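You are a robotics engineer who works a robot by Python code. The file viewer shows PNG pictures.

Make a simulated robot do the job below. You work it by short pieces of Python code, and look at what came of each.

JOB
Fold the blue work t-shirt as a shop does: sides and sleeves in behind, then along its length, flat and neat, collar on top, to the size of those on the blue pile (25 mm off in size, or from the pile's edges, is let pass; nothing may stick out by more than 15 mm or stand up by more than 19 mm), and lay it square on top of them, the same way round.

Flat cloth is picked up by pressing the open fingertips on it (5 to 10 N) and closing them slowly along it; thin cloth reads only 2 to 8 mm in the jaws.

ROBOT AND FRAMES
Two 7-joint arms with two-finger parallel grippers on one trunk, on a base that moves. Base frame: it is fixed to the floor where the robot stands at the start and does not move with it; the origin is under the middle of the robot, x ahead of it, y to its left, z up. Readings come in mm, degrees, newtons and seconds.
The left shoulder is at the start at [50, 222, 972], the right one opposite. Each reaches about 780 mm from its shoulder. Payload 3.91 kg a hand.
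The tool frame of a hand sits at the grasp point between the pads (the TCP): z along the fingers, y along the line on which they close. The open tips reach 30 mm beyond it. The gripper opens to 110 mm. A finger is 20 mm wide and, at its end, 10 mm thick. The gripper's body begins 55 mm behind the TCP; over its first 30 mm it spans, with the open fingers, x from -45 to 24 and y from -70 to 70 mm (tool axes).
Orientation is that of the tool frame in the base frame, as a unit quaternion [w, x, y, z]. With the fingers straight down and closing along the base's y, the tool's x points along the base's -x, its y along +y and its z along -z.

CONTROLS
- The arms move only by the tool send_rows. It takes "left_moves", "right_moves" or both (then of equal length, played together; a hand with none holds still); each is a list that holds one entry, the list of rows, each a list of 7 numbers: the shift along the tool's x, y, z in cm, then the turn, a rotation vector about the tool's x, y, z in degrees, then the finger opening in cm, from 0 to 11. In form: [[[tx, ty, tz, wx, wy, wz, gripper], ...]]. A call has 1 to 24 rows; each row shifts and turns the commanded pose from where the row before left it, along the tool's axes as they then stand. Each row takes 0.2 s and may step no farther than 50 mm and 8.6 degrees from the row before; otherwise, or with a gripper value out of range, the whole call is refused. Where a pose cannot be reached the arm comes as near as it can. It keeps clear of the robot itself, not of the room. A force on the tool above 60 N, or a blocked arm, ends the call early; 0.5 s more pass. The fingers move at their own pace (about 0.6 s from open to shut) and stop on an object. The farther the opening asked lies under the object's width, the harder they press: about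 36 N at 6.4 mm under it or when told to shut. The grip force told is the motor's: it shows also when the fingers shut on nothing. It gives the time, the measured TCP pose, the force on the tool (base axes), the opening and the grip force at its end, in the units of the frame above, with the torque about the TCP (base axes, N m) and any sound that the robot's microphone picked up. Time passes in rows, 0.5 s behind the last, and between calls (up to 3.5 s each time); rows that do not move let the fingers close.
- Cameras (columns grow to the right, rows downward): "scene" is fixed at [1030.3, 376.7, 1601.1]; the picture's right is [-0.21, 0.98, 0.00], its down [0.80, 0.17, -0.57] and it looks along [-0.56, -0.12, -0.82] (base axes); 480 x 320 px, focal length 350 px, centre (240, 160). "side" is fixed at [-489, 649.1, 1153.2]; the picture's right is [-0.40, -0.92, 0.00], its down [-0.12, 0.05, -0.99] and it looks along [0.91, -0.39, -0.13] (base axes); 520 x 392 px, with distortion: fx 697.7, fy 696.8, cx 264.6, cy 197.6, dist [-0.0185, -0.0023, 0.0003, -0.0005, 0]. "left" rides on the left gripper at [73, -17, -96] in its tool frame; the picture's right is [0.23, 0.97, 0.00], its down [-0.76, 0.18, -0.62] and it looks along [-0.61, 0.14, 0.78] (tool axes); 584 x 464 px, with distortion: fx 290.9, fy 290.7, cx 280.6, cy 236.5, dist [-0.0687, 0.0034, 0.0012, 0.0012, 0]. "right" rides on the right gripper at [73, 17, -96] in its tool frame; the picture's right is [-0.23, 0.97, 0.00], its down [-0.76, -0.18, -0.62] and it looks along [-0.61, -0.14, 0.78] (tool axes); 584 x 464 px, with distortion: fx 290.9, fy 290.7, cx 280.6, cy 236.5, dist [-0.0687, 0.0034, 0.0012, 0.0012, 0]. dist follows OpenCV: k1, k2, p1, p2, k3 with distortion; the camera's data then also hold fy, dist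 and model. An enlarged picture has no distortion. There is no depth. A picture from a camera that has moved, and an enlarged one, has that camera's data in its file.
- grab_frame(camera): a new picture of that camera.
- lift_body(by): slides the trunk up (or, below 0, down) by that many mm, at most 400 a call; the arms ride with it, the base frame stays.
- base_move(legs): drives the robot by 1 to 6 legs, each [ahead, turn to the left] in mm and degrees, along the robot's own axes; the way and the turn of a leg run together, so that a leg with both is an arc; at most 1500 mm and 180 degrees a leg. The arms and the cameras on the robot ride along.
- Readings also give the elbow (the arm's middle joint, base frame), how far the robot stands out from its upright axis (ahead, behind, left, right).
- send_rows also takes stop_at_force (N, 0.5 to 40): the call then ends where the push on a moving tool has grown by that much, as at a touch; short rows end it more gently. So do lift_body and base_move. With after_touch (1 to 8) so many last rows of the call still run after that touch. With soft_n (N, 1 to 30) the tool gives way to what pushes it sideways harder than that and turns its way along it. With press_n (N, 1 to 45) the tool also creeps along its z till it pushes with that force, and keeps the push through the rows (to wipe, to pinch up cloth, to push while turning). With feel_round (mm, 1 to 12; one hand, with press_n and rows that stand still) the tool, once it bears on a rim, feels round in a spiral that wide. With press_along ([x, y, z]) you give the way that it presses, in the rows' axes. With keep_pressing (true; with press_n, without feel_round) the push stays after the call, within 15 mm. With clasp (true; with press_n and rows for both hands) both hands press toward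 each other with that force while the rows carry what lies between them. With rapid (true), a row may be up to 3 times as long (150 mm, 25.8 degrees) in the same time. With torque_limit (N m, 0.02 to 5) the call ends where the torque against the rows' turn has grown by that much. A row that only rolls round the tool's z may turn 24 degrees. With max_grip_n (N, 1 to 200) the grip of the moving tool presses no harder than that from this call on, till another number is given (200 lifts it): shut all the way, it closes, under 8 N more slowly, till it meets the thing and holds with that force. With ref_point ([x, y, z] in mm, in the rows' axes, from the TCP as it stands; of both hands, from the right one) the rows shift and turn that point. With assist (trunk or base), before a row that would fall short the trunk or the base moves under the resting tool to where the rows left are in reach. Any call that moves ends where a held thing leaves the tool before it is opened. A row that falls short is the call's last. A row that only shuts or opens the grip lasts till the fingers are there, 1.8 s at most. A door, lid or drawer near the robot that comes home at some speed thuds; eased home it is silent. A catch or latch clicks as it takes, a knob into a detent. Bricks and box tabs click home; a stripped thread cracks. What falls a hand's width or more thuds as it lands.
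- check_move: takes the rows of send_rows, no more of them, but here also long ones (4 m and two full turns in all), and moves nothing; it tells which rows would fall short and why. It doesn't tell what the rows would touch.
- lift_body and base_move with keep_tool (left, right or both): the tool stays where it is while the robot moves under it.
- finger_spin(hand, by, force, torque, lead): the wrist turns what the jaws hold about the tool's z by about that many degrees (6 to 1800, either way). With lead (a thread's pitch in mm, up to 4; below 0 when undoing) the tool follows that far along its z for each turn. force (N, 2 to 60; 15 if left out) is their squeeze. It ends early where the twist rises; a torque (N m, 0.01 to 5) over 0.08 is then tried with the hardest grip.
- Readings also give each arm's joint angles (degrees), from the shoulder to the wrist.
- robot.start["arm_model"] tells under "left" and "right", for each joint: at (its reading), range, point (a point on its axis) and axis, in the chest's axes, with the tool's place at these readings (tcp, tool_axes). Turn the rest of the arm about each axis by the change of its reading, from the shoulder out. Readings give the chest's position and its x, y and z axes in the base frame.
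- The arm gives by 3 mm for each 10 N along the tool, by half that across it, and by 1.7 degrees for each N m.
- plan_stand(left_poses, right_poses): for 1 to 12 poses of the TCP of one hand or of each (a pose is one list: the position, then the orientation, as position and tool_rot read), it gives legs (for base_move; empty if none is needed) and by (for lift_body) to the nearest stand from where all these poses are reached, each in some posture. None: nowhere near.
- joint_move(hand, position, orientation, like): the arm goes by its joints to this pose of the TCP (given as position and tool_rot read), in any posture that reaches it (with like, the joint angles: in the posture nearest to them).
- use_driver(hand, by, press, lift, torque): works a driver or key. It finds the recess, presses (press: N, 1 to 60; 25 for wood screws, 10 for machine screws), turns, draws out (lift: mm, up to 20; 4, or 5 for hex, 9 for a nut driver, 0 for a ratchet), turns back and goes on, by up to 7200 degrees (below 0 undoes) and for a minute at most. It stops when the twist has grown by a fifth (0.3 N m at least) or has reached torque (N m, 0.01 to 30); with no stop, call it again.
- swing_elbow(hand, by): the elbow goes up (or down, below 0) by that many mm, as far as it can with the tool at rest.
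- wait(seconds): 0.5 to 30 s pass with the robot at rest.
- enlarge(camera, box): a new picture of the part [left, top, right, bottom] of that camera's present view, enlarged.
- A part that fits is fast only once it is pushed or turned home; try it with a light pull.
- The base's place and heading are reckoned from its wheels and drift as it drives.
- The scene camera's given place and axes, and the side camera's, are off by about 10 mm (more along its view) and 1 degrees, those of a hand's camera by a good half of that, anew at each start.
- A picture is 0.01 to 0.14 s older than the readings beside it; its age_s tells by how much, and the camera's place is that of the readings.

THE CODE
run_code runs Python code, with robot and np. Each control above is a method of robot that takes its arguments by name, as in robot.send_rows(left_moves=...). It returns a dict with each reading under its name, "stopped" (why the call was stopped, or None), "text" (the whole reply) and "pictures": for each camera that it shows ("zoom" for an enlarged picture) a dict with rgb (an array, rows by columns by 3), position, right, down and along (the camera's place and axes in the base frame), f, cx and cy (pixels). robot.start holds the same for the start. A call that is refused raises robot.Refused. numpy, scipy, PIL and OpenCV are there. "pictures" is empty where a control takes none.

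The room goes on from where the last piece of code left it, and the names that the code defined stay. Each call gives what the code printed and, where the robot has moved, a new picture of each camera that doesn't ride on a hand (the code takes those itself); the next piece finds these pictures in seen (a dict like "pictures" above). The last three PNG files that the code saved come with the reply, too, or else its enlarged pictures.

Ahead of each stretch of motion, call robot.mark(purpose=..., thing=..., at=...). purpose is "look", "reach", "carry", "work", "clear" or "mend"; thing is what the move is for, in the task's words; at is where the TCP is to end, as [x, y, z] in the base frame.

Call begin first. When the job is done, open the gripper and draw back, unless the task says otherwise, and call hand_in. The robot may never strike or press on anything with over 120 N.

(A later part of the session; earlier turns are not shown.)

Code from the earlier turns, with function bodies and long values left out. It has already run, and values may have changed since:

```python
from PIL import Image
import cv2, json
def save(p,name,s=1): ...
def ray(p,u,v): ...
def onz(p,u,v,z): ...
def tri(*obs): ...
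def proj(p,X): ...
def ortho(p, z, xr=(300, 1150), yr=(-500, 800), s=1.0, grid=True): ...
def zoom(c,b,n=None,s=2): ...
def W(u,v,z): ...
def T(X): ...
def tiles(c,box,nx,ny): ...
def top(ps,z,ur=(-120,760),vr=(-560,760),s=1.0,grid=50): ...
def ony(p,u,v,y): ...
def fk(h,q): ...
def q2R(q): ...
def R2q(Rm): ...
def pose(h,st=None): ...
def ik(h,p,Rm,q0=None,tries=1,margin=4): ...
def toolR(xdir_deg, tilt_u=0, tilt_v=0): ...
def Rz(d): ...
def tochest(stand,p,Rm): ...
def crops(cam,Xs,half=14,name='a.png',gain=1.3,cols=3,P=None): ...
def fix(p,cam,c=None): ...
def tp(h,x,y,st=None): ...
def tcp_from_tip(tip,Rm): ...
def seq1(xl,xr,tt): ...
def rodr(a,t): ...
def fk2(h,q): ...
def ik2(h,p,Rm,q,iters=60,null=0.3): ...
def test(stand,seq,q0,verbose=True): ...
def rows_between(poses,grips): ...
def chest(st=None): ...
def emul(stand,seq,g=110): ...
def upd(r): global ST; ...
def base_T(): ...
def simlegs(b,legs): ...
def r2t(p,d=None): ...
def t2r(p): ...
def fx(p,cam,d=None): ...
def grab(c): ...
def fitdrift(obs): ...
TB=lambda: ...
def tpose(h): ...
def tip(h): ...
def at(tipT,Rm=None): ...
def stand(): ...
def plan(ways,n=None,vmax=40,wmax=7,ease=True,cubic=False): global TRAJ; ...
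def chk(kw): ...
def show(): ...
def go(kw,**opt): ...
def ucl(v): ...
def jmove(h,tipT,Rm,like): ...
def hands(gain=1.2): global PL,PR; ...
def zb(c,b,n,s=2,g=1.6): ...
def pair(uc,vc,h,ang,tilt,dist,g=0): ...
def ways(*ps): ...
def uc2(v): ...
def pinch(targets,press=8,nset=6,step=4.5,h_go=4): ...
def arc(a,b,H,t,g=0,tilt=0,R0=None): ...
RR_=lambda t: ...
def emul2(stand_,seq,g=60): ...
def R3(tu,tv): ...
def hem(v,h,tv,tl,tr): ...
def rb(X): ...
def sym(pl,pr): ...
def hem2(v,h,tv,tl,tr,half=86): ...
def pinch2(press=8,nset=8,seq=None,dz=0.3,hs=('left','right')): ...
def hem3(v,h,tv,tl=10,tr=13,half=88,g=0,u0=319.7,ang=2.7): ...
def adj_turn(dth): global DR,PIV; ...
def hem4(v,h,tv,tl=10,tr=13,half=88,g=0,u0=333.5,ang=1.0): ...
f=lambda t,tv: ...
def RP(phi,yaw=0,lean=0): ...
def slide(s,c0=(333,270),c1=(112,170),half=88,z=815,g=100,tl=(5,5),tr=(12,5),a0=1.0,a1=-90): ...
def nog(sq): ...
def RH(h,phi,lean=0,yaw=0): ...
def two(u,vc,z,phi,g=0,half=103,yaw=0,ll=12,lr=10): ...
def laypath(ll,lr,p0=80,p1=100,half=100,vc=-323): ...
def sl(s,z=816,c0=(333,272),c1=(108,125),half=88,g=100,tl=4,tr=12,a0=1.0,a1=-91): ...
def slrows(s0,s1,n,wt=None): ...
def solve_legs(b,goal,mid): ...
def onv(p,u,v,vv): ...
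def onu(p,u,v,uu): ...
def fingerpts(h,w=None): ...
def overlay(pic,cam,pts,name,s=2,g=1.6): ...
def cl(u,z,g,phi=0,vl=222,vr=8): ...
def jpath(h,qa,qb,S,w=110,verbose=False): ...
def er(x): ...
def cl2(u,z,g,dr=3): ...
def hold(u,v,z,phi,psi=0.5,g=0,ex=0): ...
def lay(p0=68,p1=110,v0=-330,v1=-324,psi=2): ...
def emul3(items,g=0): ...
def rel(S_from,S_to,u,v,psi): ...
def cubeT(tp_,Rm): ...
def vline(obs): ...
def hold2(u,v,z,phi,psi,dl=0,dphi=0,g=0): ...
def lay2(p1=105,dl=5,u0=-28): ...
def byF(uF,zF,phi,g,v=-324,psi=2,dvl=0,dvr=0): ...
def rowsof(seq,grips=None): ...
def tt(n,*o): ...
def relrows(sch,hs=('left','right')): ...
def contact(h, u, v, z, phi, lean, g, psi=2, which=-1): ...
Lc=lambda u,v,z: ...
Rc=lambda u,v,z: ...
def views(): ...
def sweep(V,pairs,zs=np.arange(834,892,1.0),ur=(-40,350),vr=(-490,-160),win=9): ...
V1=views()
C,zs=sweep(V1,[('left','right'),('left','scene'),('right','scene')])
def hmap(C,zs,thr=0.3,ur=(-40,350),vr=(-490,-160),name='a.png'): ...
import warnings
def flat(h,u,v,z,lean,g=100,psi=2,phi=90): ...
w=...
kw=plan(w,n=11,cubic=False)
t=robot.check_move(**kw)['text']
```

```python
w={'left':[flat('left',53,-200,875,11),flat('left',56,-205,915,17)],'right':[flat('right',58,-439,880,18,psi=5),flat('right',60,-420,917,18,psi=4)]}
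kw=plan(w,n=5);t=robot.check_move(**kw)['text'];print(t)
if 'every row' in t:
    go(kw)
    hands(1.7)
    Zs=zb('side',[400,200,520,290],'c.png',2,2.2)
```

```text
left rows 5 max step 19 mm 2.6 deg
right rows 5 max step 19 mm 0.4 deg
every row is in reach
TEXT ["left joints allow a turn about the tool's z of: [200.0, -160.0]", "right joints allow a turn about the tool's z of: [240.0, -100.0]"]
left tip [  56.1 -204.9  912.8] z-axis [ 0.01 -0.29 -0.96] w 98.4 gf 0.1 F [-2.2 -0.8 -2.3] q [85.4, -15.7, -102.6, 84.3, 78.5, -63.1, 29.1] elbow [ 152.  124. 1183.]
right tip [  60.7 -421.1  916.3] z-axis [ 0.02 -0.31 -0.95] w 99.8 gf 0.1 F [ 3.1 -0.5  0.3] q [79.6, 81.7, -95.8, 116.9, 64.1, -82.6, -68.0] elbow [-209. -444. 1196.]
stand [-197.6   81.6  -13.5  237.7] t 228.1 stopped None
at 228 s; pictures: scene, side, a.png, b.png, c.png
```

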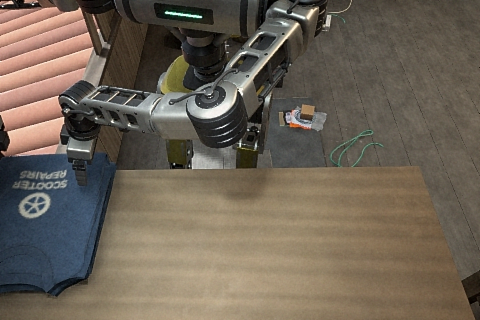

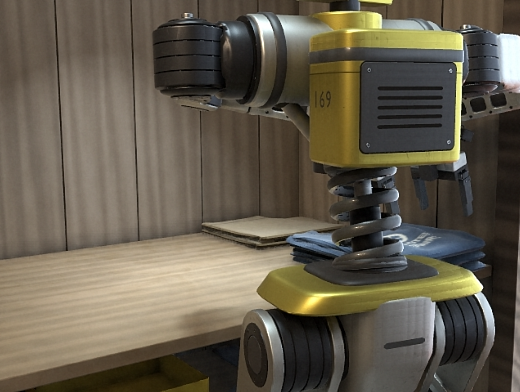

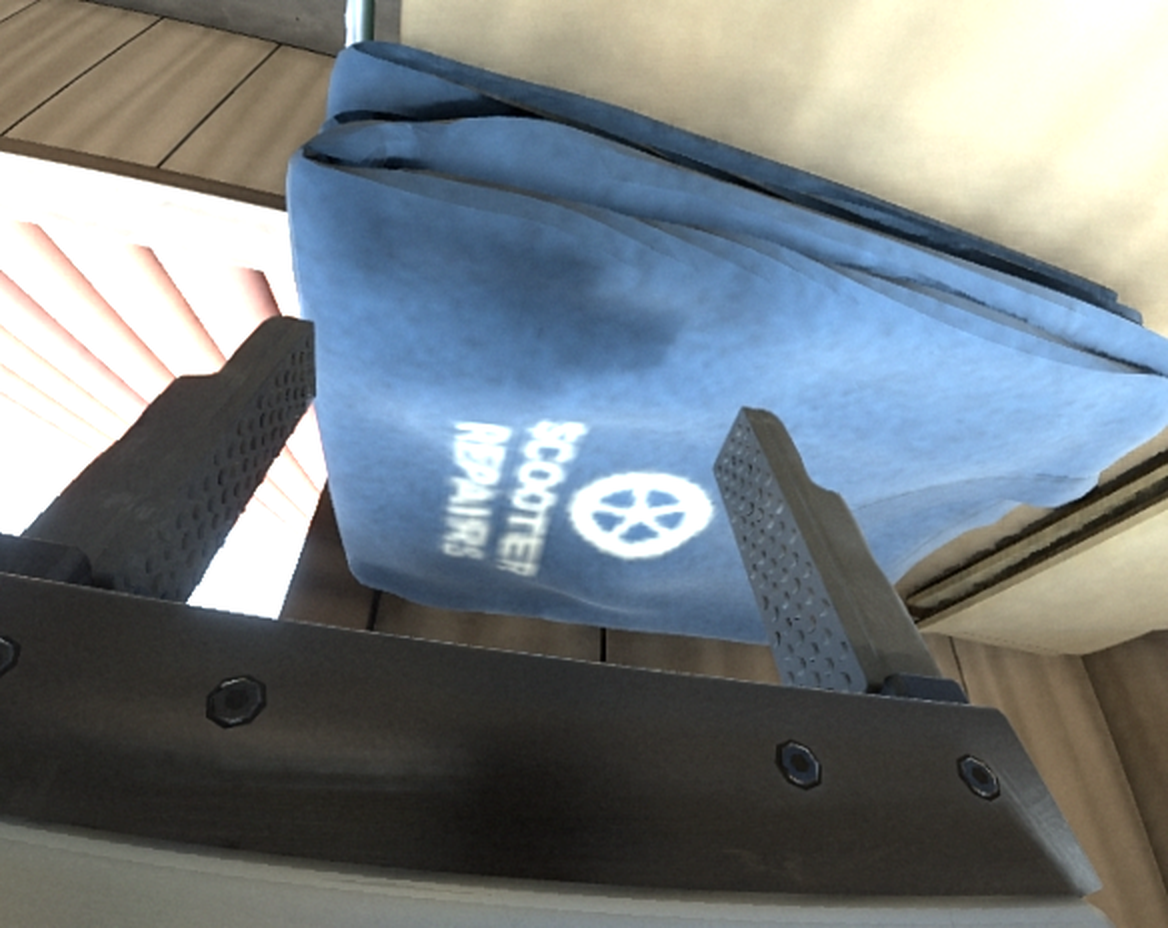

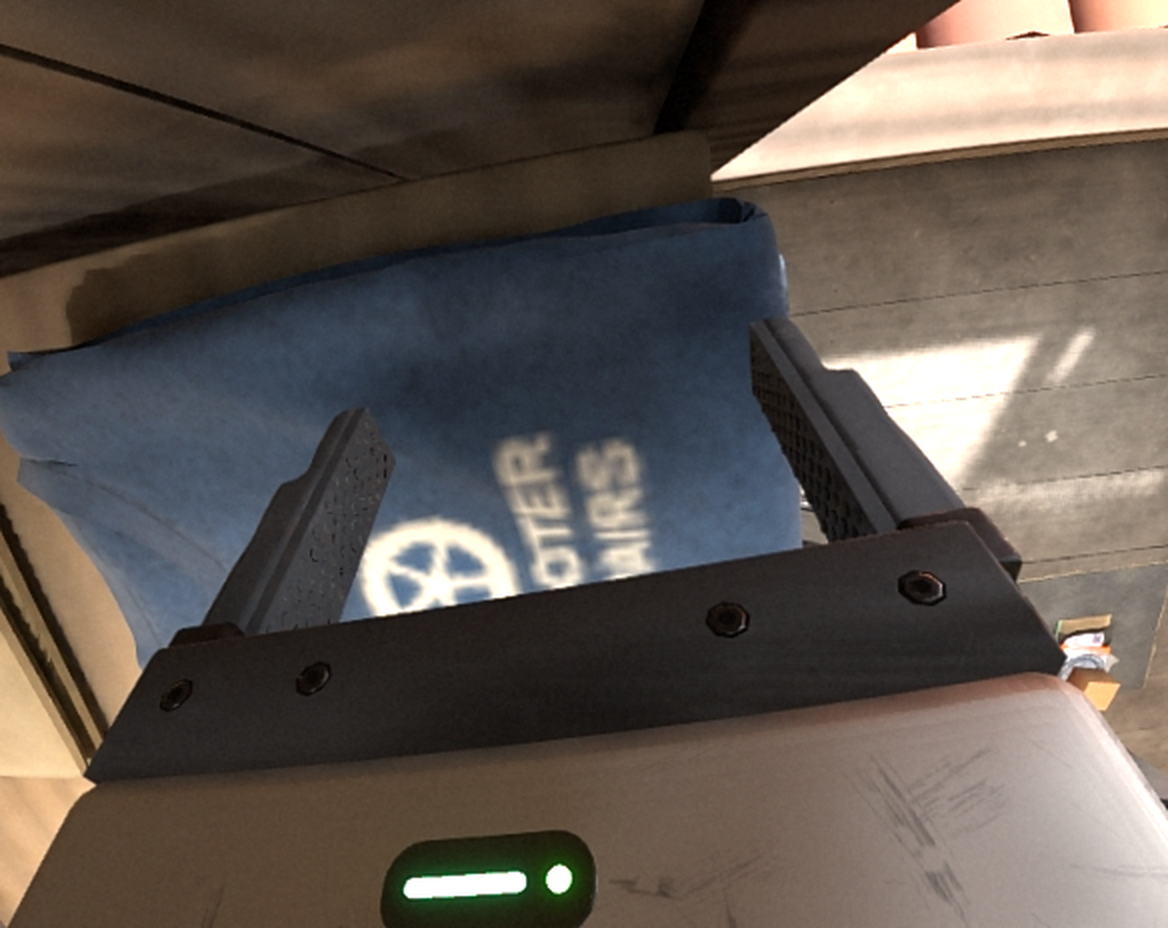

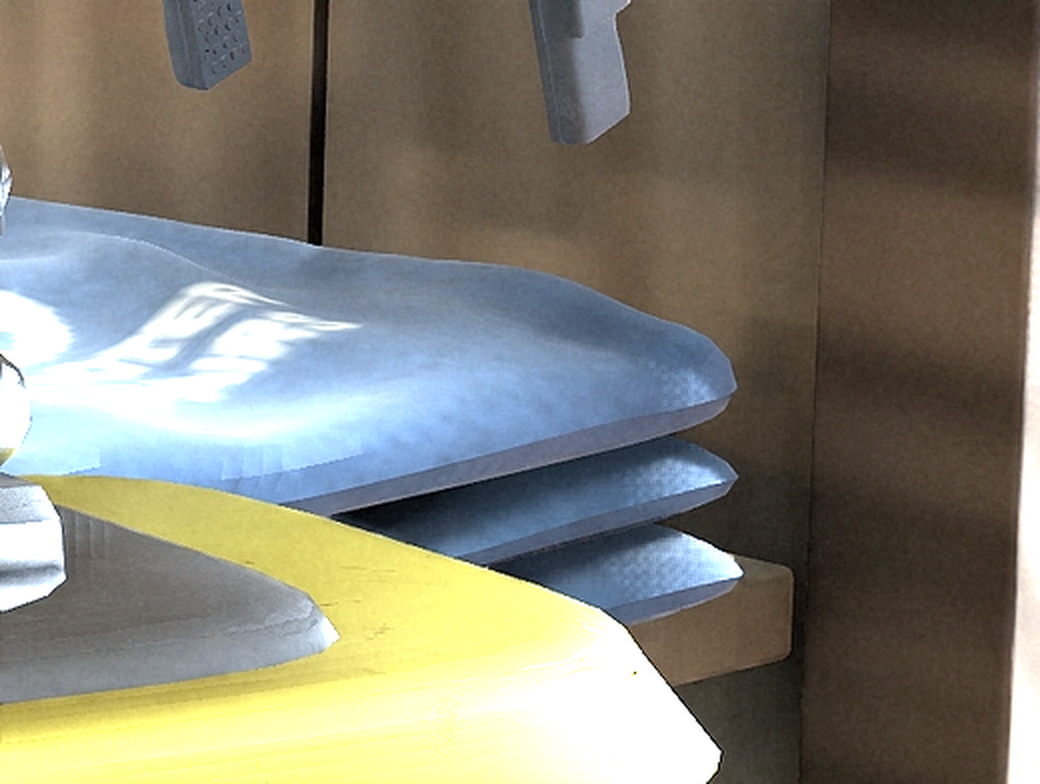

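```python
def views(lb=(130,20,584,340),rb=(0,90,420,340)):
    V={}
    V['left']=[fx(p,'left') for p in tiles('left',list(lb),3,2)]
    V['right']=[fx(p,'right') for p in tiles('right',list(rb),3,2)]
    V['scene']=[fx(p,'scene') for p in tiles('scene',[0,140,125,300],2,2)]
    return V
V2=views()
C,zs=sweep(V2,[('left','right'),('left','scene'),('right','scene')],win=8)
H=hmap(C,zs,thr=0.35)
zs_=fx(Zs,'side')
print([onv(zs_,a/2,b/2,-450).round().tolist() for a,b in((735,385),(690,328),(620,305),(530,269),(430,258),(320,245),(200,222),(20,198))])
```

```text
u\v  -190 -210 -230 -250 -270 -290 -310 -330 -350 -370 -390 -410 -430 -450
 320    .    .    .  851    .    .    .    .    .    .    .    .    .    .
 300  852  853  852  852    .  844  844  845    .    .    .    .    .    .
 280  851  854  852  849  847    .  844  846    .    .    .    .    .    .
 260  855  855  853    .  847  846  846  845    .  851  842    .    .    .
 240  834  855  853  853    .  846  845    .  886  854    .    .    .    .
 220  836  855  853  852  850  848    .  874    .    .    .    .    .    .
 200  835  855  853  852  850  848    .    .    .    .  856    .  868    .
 180  840  855  853  852  850    .    .    .  852    .  855    .  868  868
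 160  846    .  853  853    .    .    .    .    .    .    .  868    .    .
 140  844    .  856    .    .  852    .    .    .  861  860  854    .    .
 120  859  858  857  858  854  852    .    .    .  848  861  879    .    .
 100  843  858  857  860  842  852  852    .  852  860  891  866  860    .
  80  862  861  857  862  860    .    .    .    .    .    .  885    .    .
  60  861  859    .    .  861  854    .    .  853    .  863    .    .    .
  40  839  859  859    .  884  860  854  853  852  863  863    .    .  866
  20  865  858  860    .    .  858  853  853  858    .  868  886  867  869
   0  859  858    .    .    .  856    .  851  872    .  870    .  863  849
median 854.0 pcts [843. 850. 860. 867. 888.]
[[-16.0, -450.0, 854.0], [-3.0, -450.0, 866.0], [18.0, -450.0, 869.0], [45.0, -450.0, 873.0], [76.0, -450.0, 871.0], [112.0, -450.0, 869.0], [152.0, -450.0, 869.0], [216.0, -450.0, 866.0]]
at 228 s; pictures: a.png
```

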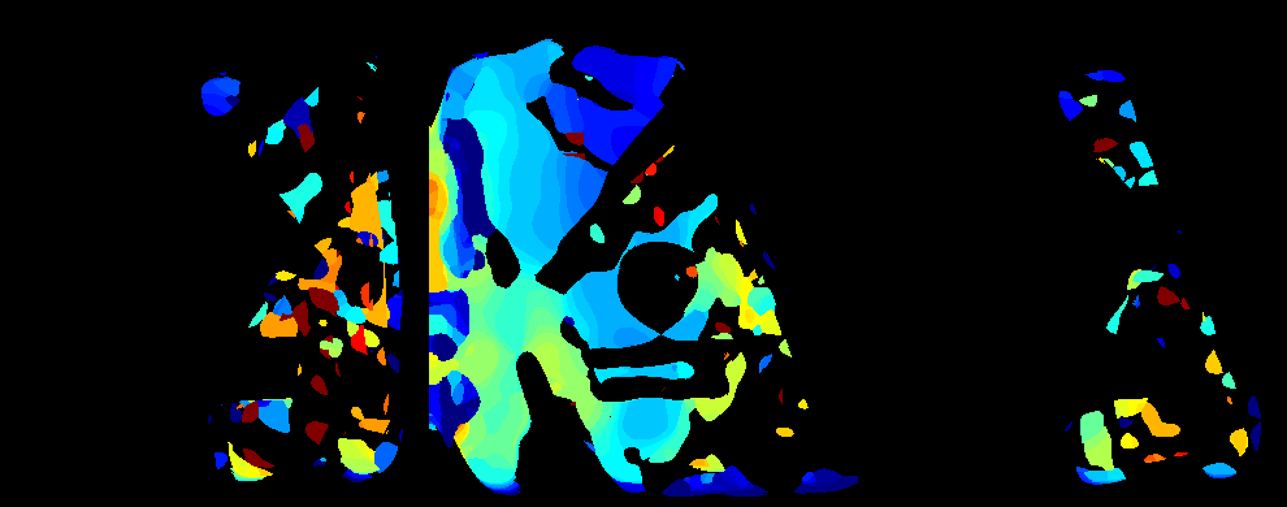

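```python
def ortho(k,z,g=2.0,s=2.4,ur=(-50,360),vr=(-510,-140),V=None):
    V=V or V2;return np.clip(top(V[k],z,ur,vr,s,50).astype(float)*g,0,255).astype(np.uint8)
Image.fromarray(ortho('right',845,2.6)).save('a.png');Image.fromarray(ortho('left',843,1.8)).save('b.png');Image.fromarray(ortho('scene',843,2.4)).save('c.png')
print(T(V2['right'][0]['position']).round(),T(V2['left'][0]['position']).round())
```

```text
[  46. -457. 1065.] [  43. -101. 1005.]
at 228 s; pictures: a.png, b.png, c.png
```

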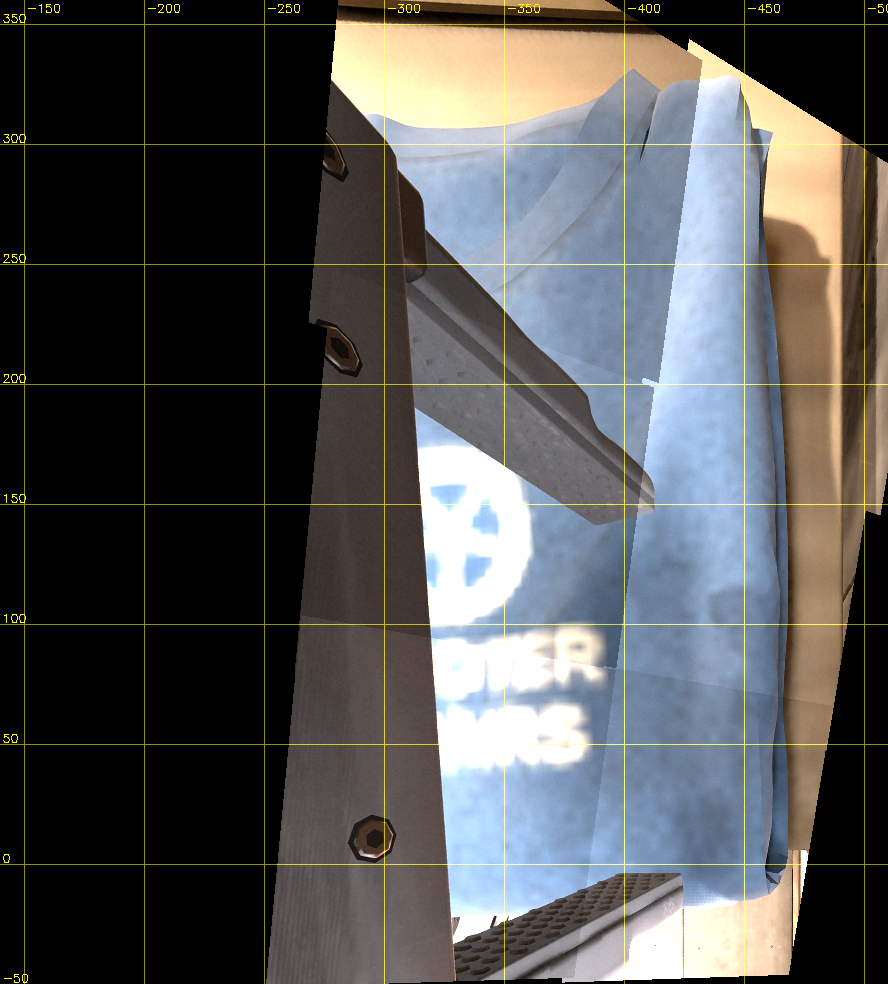

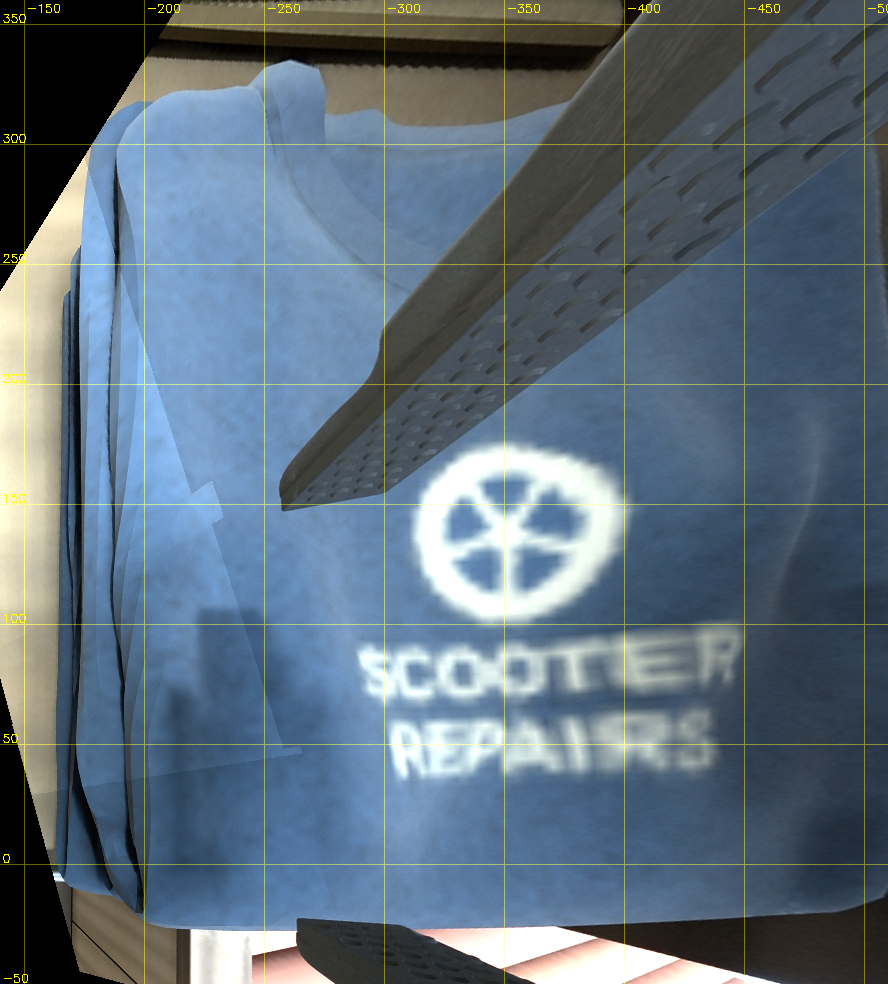

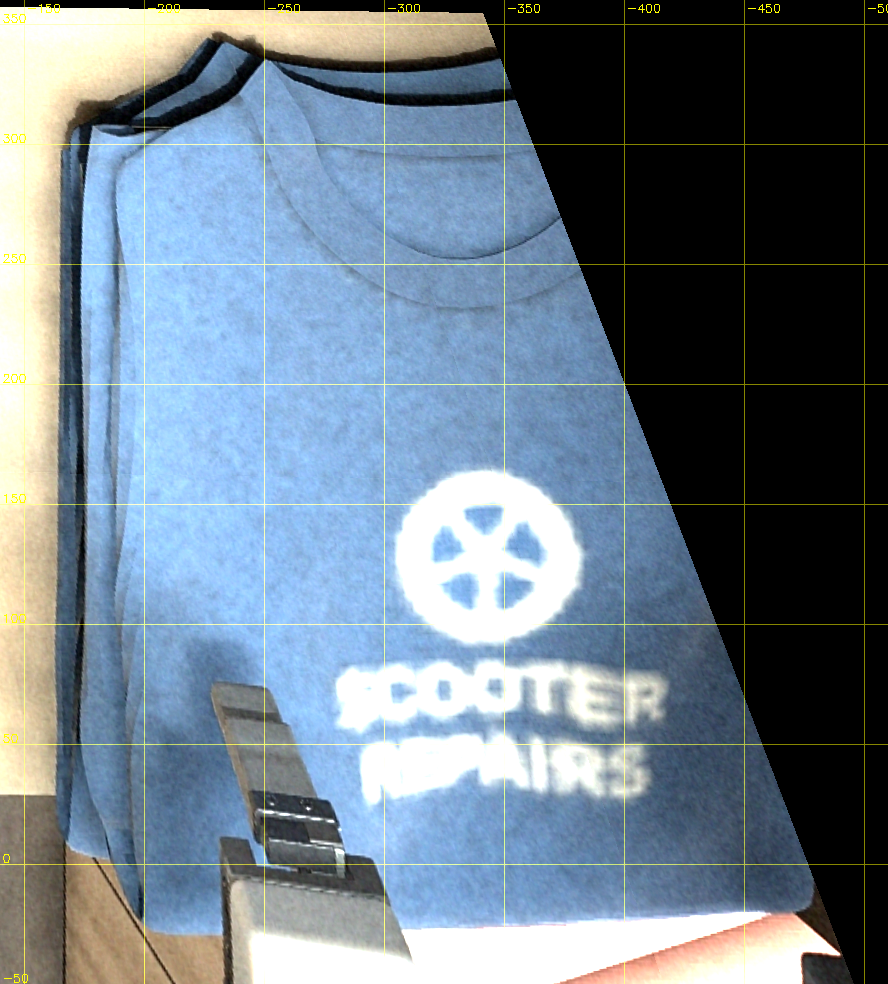

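```python
Lp=lambda v,z,u=112,g=100:flat('left',u,v,z,11,g,psi=0.5)
Rp=lambda u,v,z:flat('right',u,v,z,18,psi=1)
w={'left':[Lp(-166,890,100),Lp(-155,858),Lp(-156,839),Lp(-168,838.5),Lp(-181,838.5)],'right':[Rp(95,-440,898),Rp(103,-444,880),Rp(103,-444,864),Rp(103,-444,855),Rp(103,-444,851)]}
kw=plan(w,n=13,vmax=25)
for h in kw: kw[h][0]+=[[0,0,0,0,0,0,10]]*3
print(np.array([x[0] for x in TRAJ['left']]).round().astype(int).tolist())
print([(int(cubeT(*x).min(0)[0]),int(cubeT(*x).min(0)[1])) for x in TRAJ['right']])
t=robot.check_move(**kw)['text'];print(t)
```

```text
left rows 13 max step 13 mm 1.3 deg
right rows 13 max step 11 mm 0.6 deg
[[61, -201, 912], [70, -193, 910], [80, -184, 907], [88, -177, 901], [96, -170, 895], [101, -165, 888], [107, -160, 878], [111, -156, 866], [112, -155, 853], [112, -156, 840], [112, -166, 839], [112, -176, 838], [112, -181, 838]]
[(30, -480), (37, -483), (44, -488), (50, -491), (56, -494), (59, -496), (63, -498), (66, -499), (66, -500), (66, -500), (66, -500), (66, -500), (66, -500)]
every row is in reach
at 228 s; pictures: scene, side
```

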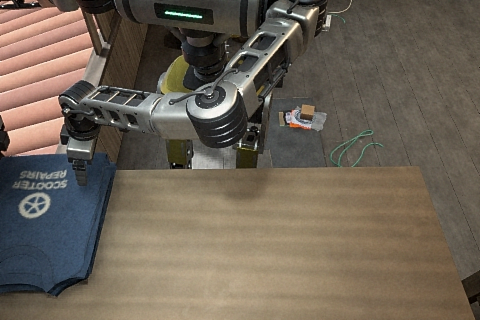

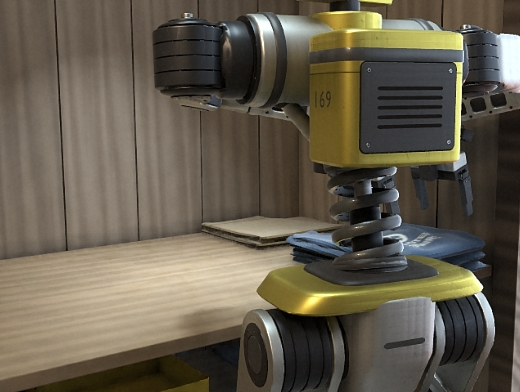

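```python
robot.mark(purpose='work',thing='square the side edges of the blue t-shirt',at=at((112,-181,838.5),RH('left',90,11)))
go(kw)
hands(1.9)
Zs=zb('side',[400,200,520,290],'c.png',2,2.2)
```

```text
TEXT ["left joints allow a turn about the tool's z of: [180.0, -160.0]", "right joints allow a turn about the tool's z of: [240.0, -110.0]"]
left tip [ 112.2 -179.   837.9] z-axis [ 0.01 -0.18 -0.98] w 98.4 gf 0.0 F [-2.1  6.9  0.2] q [78.4, -14.5, -108.8, 71.5, 81.0, -61.5, 14.3] elbow [ 150.  132. 1147.]
right tip [ 102.6 -444.6  852.2] z-axis [ 0.   -0.31 -0.95] w 99.8 gf 0.0 F [ 0.5 -1.   5.7] q [72.8, 70.6, -97.4, 99.6, 61.8, -74.2, -67.0] elbow [-156. -439. 1173.]
stand [-197.9   82.3  -13.5  237.8] t 231.4 stopped None
at 231 s; pictures: scene, side, a.png, b.png, c.png
```

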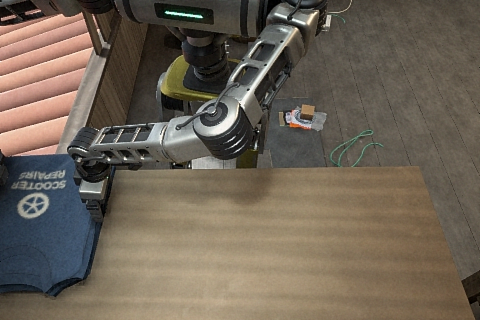

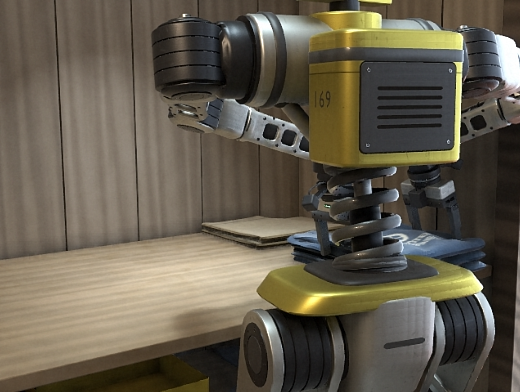

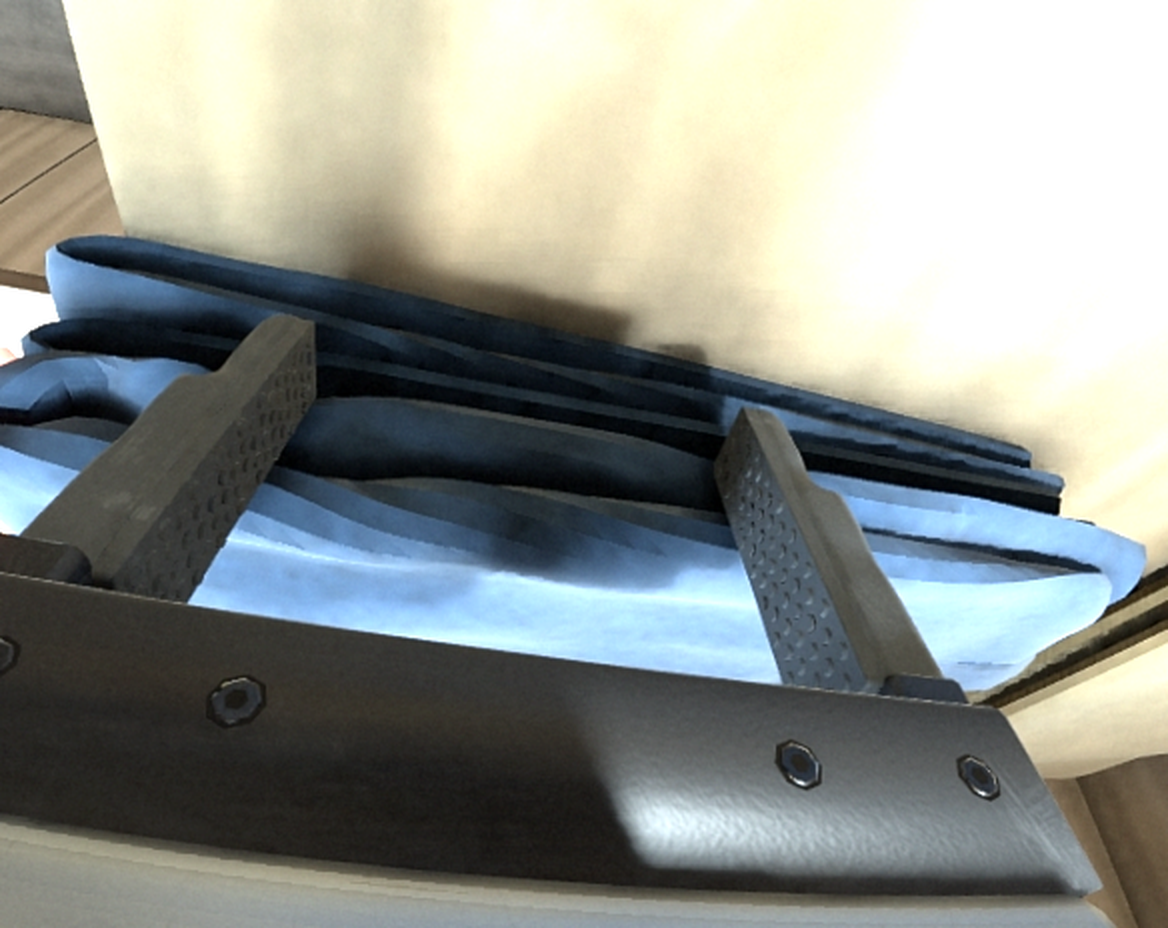

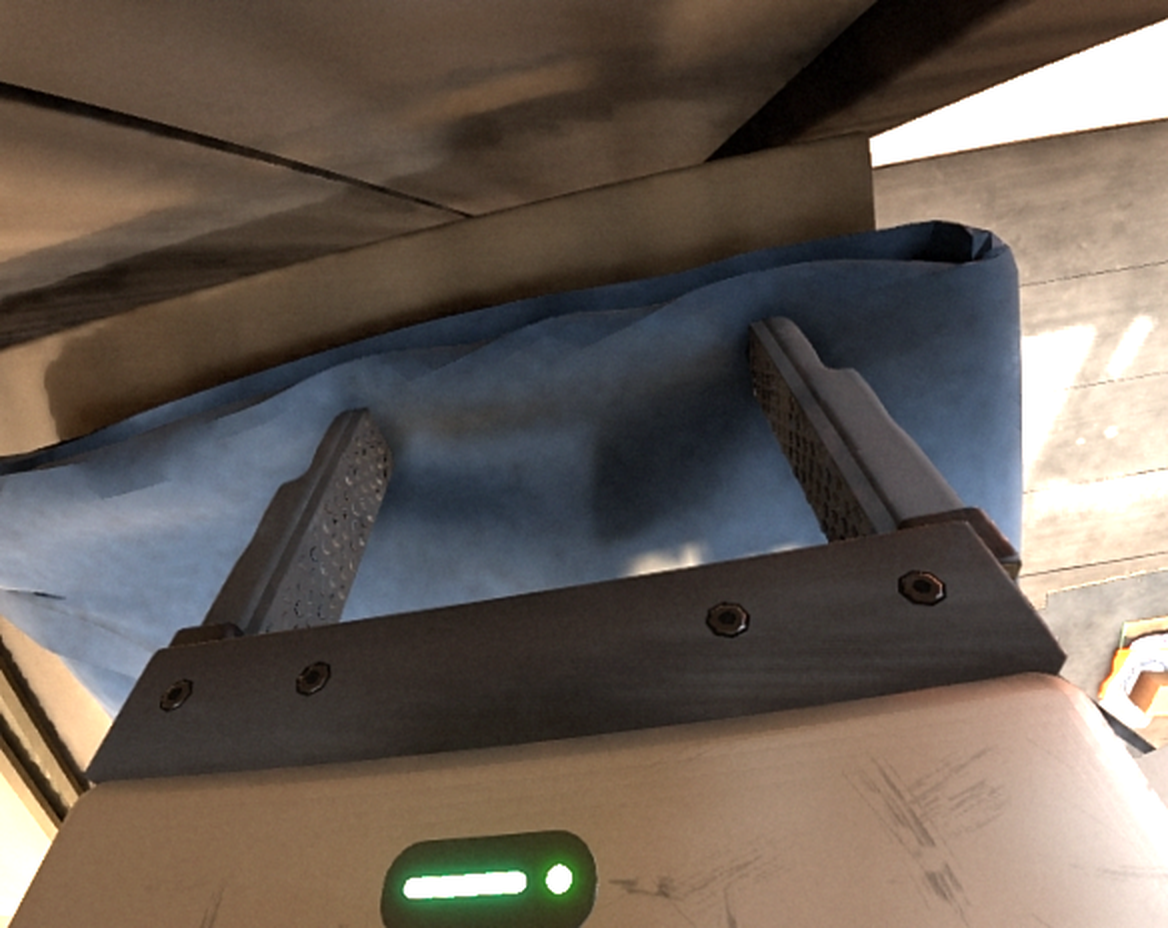

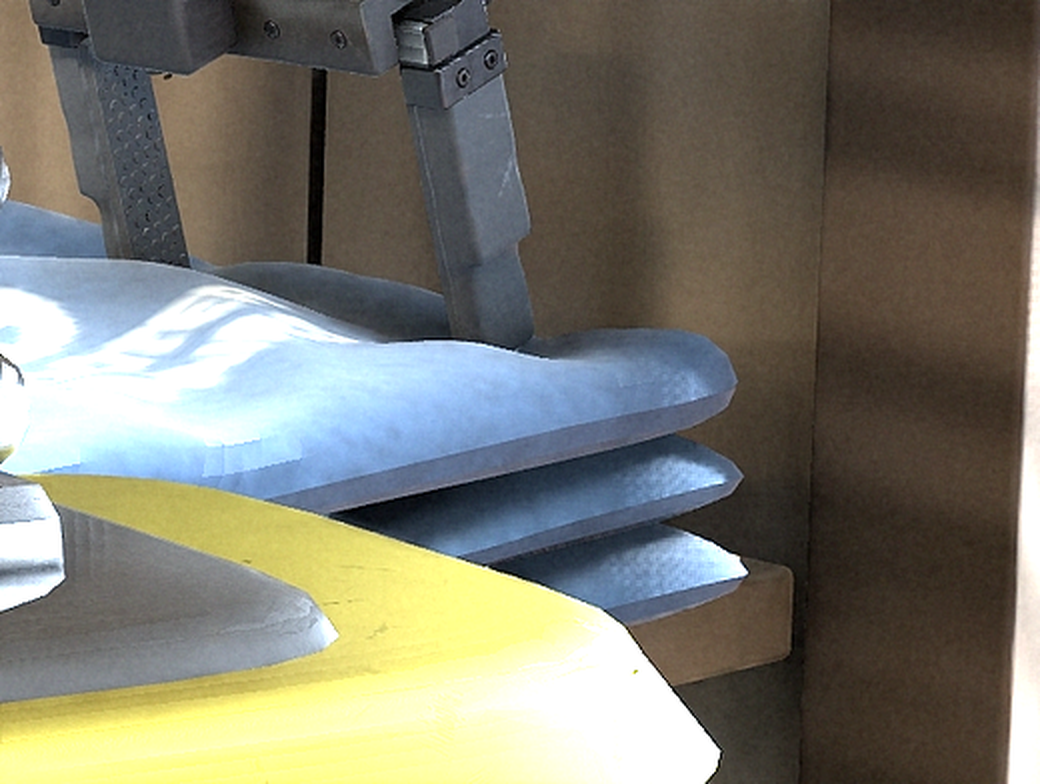

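```python
w={'left':[Lp(-166,841),Lp(-152,862,150,92),flat('left',225,-152,875,16,76,psi=0.5)],'right':[Rp(103,-444,868),Rp(90,-428,897),Rp(62,-402,905)]}
kw=plan(w,n=8,vmax=25);t=robot.check_move(**kw)['text'];print(t)
if 'every row' in t:
    go(kw)
    hands(1.9)
    Zs=zb('side',[400,200,520,290],'c.png',2,2.2)
```

```text
left rows 8 max step 24 mm 1.4 deg
right rows 8 max step 19 mm 0.2 deg
every row is in reach
TEXT ["left joints allow a turn about the tool's z of: [160.0, -180.0]", "right joints allow a turn about the tool's z of: [230.0, -110.0]"]
left tip [ 224.9 -155.1  873.5] z-axis [-0.01 -0.28 -0.96] w 75.1 gf 0.0 F [-2.1  0.8 -2.2] q [80.5, -3.7, -102.0, 65.2, 88.6, -59.9, -7.2] elbow [ 177.  180. 1157.]
right tip [  61.3 -401.7  903.3] z-axis [ 0.   -0.31 -0.95] w 99.8 gf 0.0 F [ 3.3 -1.5  1.9] q [78.6, 78.6, -97.4, 118.0, 62.9, -83.5, -60.3] elbow [-194. -444. 1192.]
stand [-197.6   81.5  -13.5  237.9] t 233.8 stopped None
at 234 s; pictures: scene, side, a.png, b.png, c.png
```

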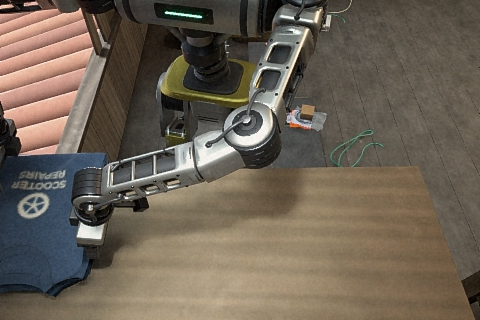

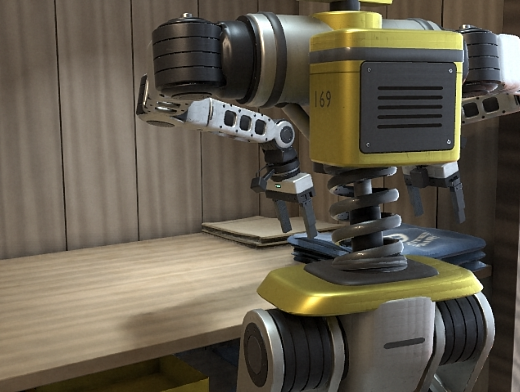

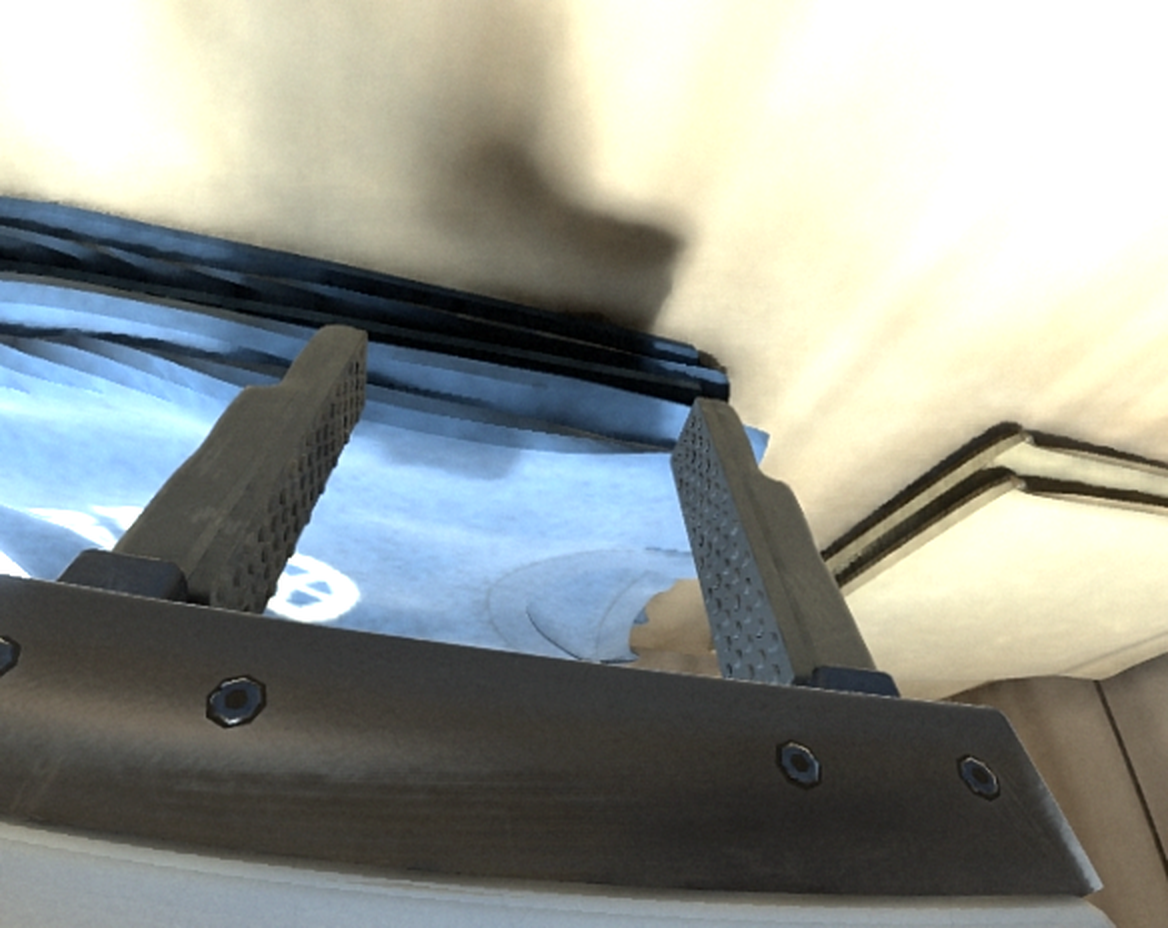

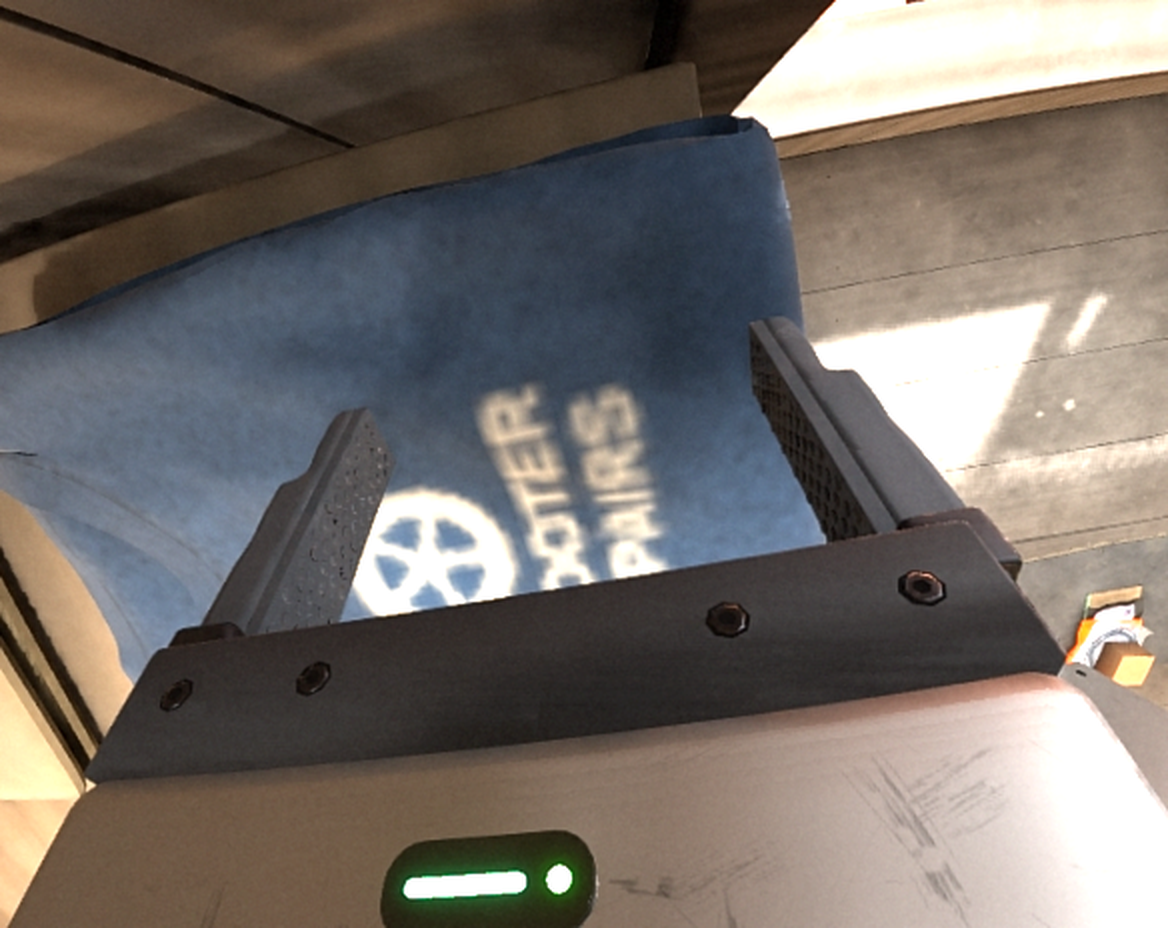

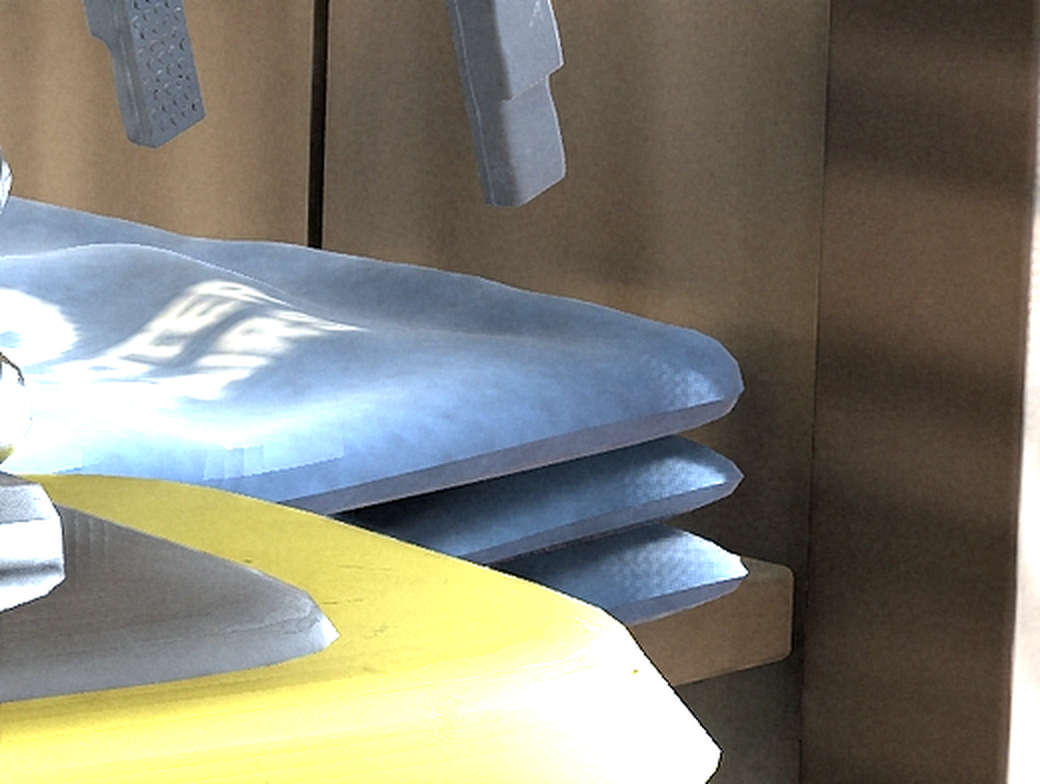

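```python
zs_=fx(Zs,'side')
print([onv(zs_,a/2,b/2,-450).round().tolist() for a,b in((742,385),(698,331),(620,310),(500,281),(430,267),(320,247),(270,241),(190,238),(100,218),(20,199))])
print('dome',[onv(zs_,140/2,245/2,v).round().tolist() for v in(-380,-400,-420)])
V3=views((0,80,420,340),(0,40,420,340))
Image.fromarray(ortho('right',845,2.6,V=V3)).save('a.png');Image.fromarray(ortho('left',843,1.8,V=V3)).save('b.png');Image.fromarray(ortho('scene',843,2.4,V=V3)).save('c.png')
print(T(V3['right'][0]['position']).round(),T(V3['left'][0]['position']).round())
```

```text
[[-18.0, -450.0, 855.0], [-5.0, -450.0, 866.0], [18.0, -450.0, 867.0], [54.0, -450.0, 869.0], [76.0, -450.0, 869.0], [112.0, -450.0, 869.0], [129.0, -450.0, 868.0], [156.0, -450.0, 865.0], [187.0, -450.0, 865.0], [216.0, -450.0, 866.0]]
dome [[110.0, -380.0, 878.0], [128.0, -400.0, 873.0], [146.0, -420.0, 868.0]]
[  45. -436. 1053.] [216. -53. 967.]
at 234 s; pictures: a.png, b.png, c.png
```

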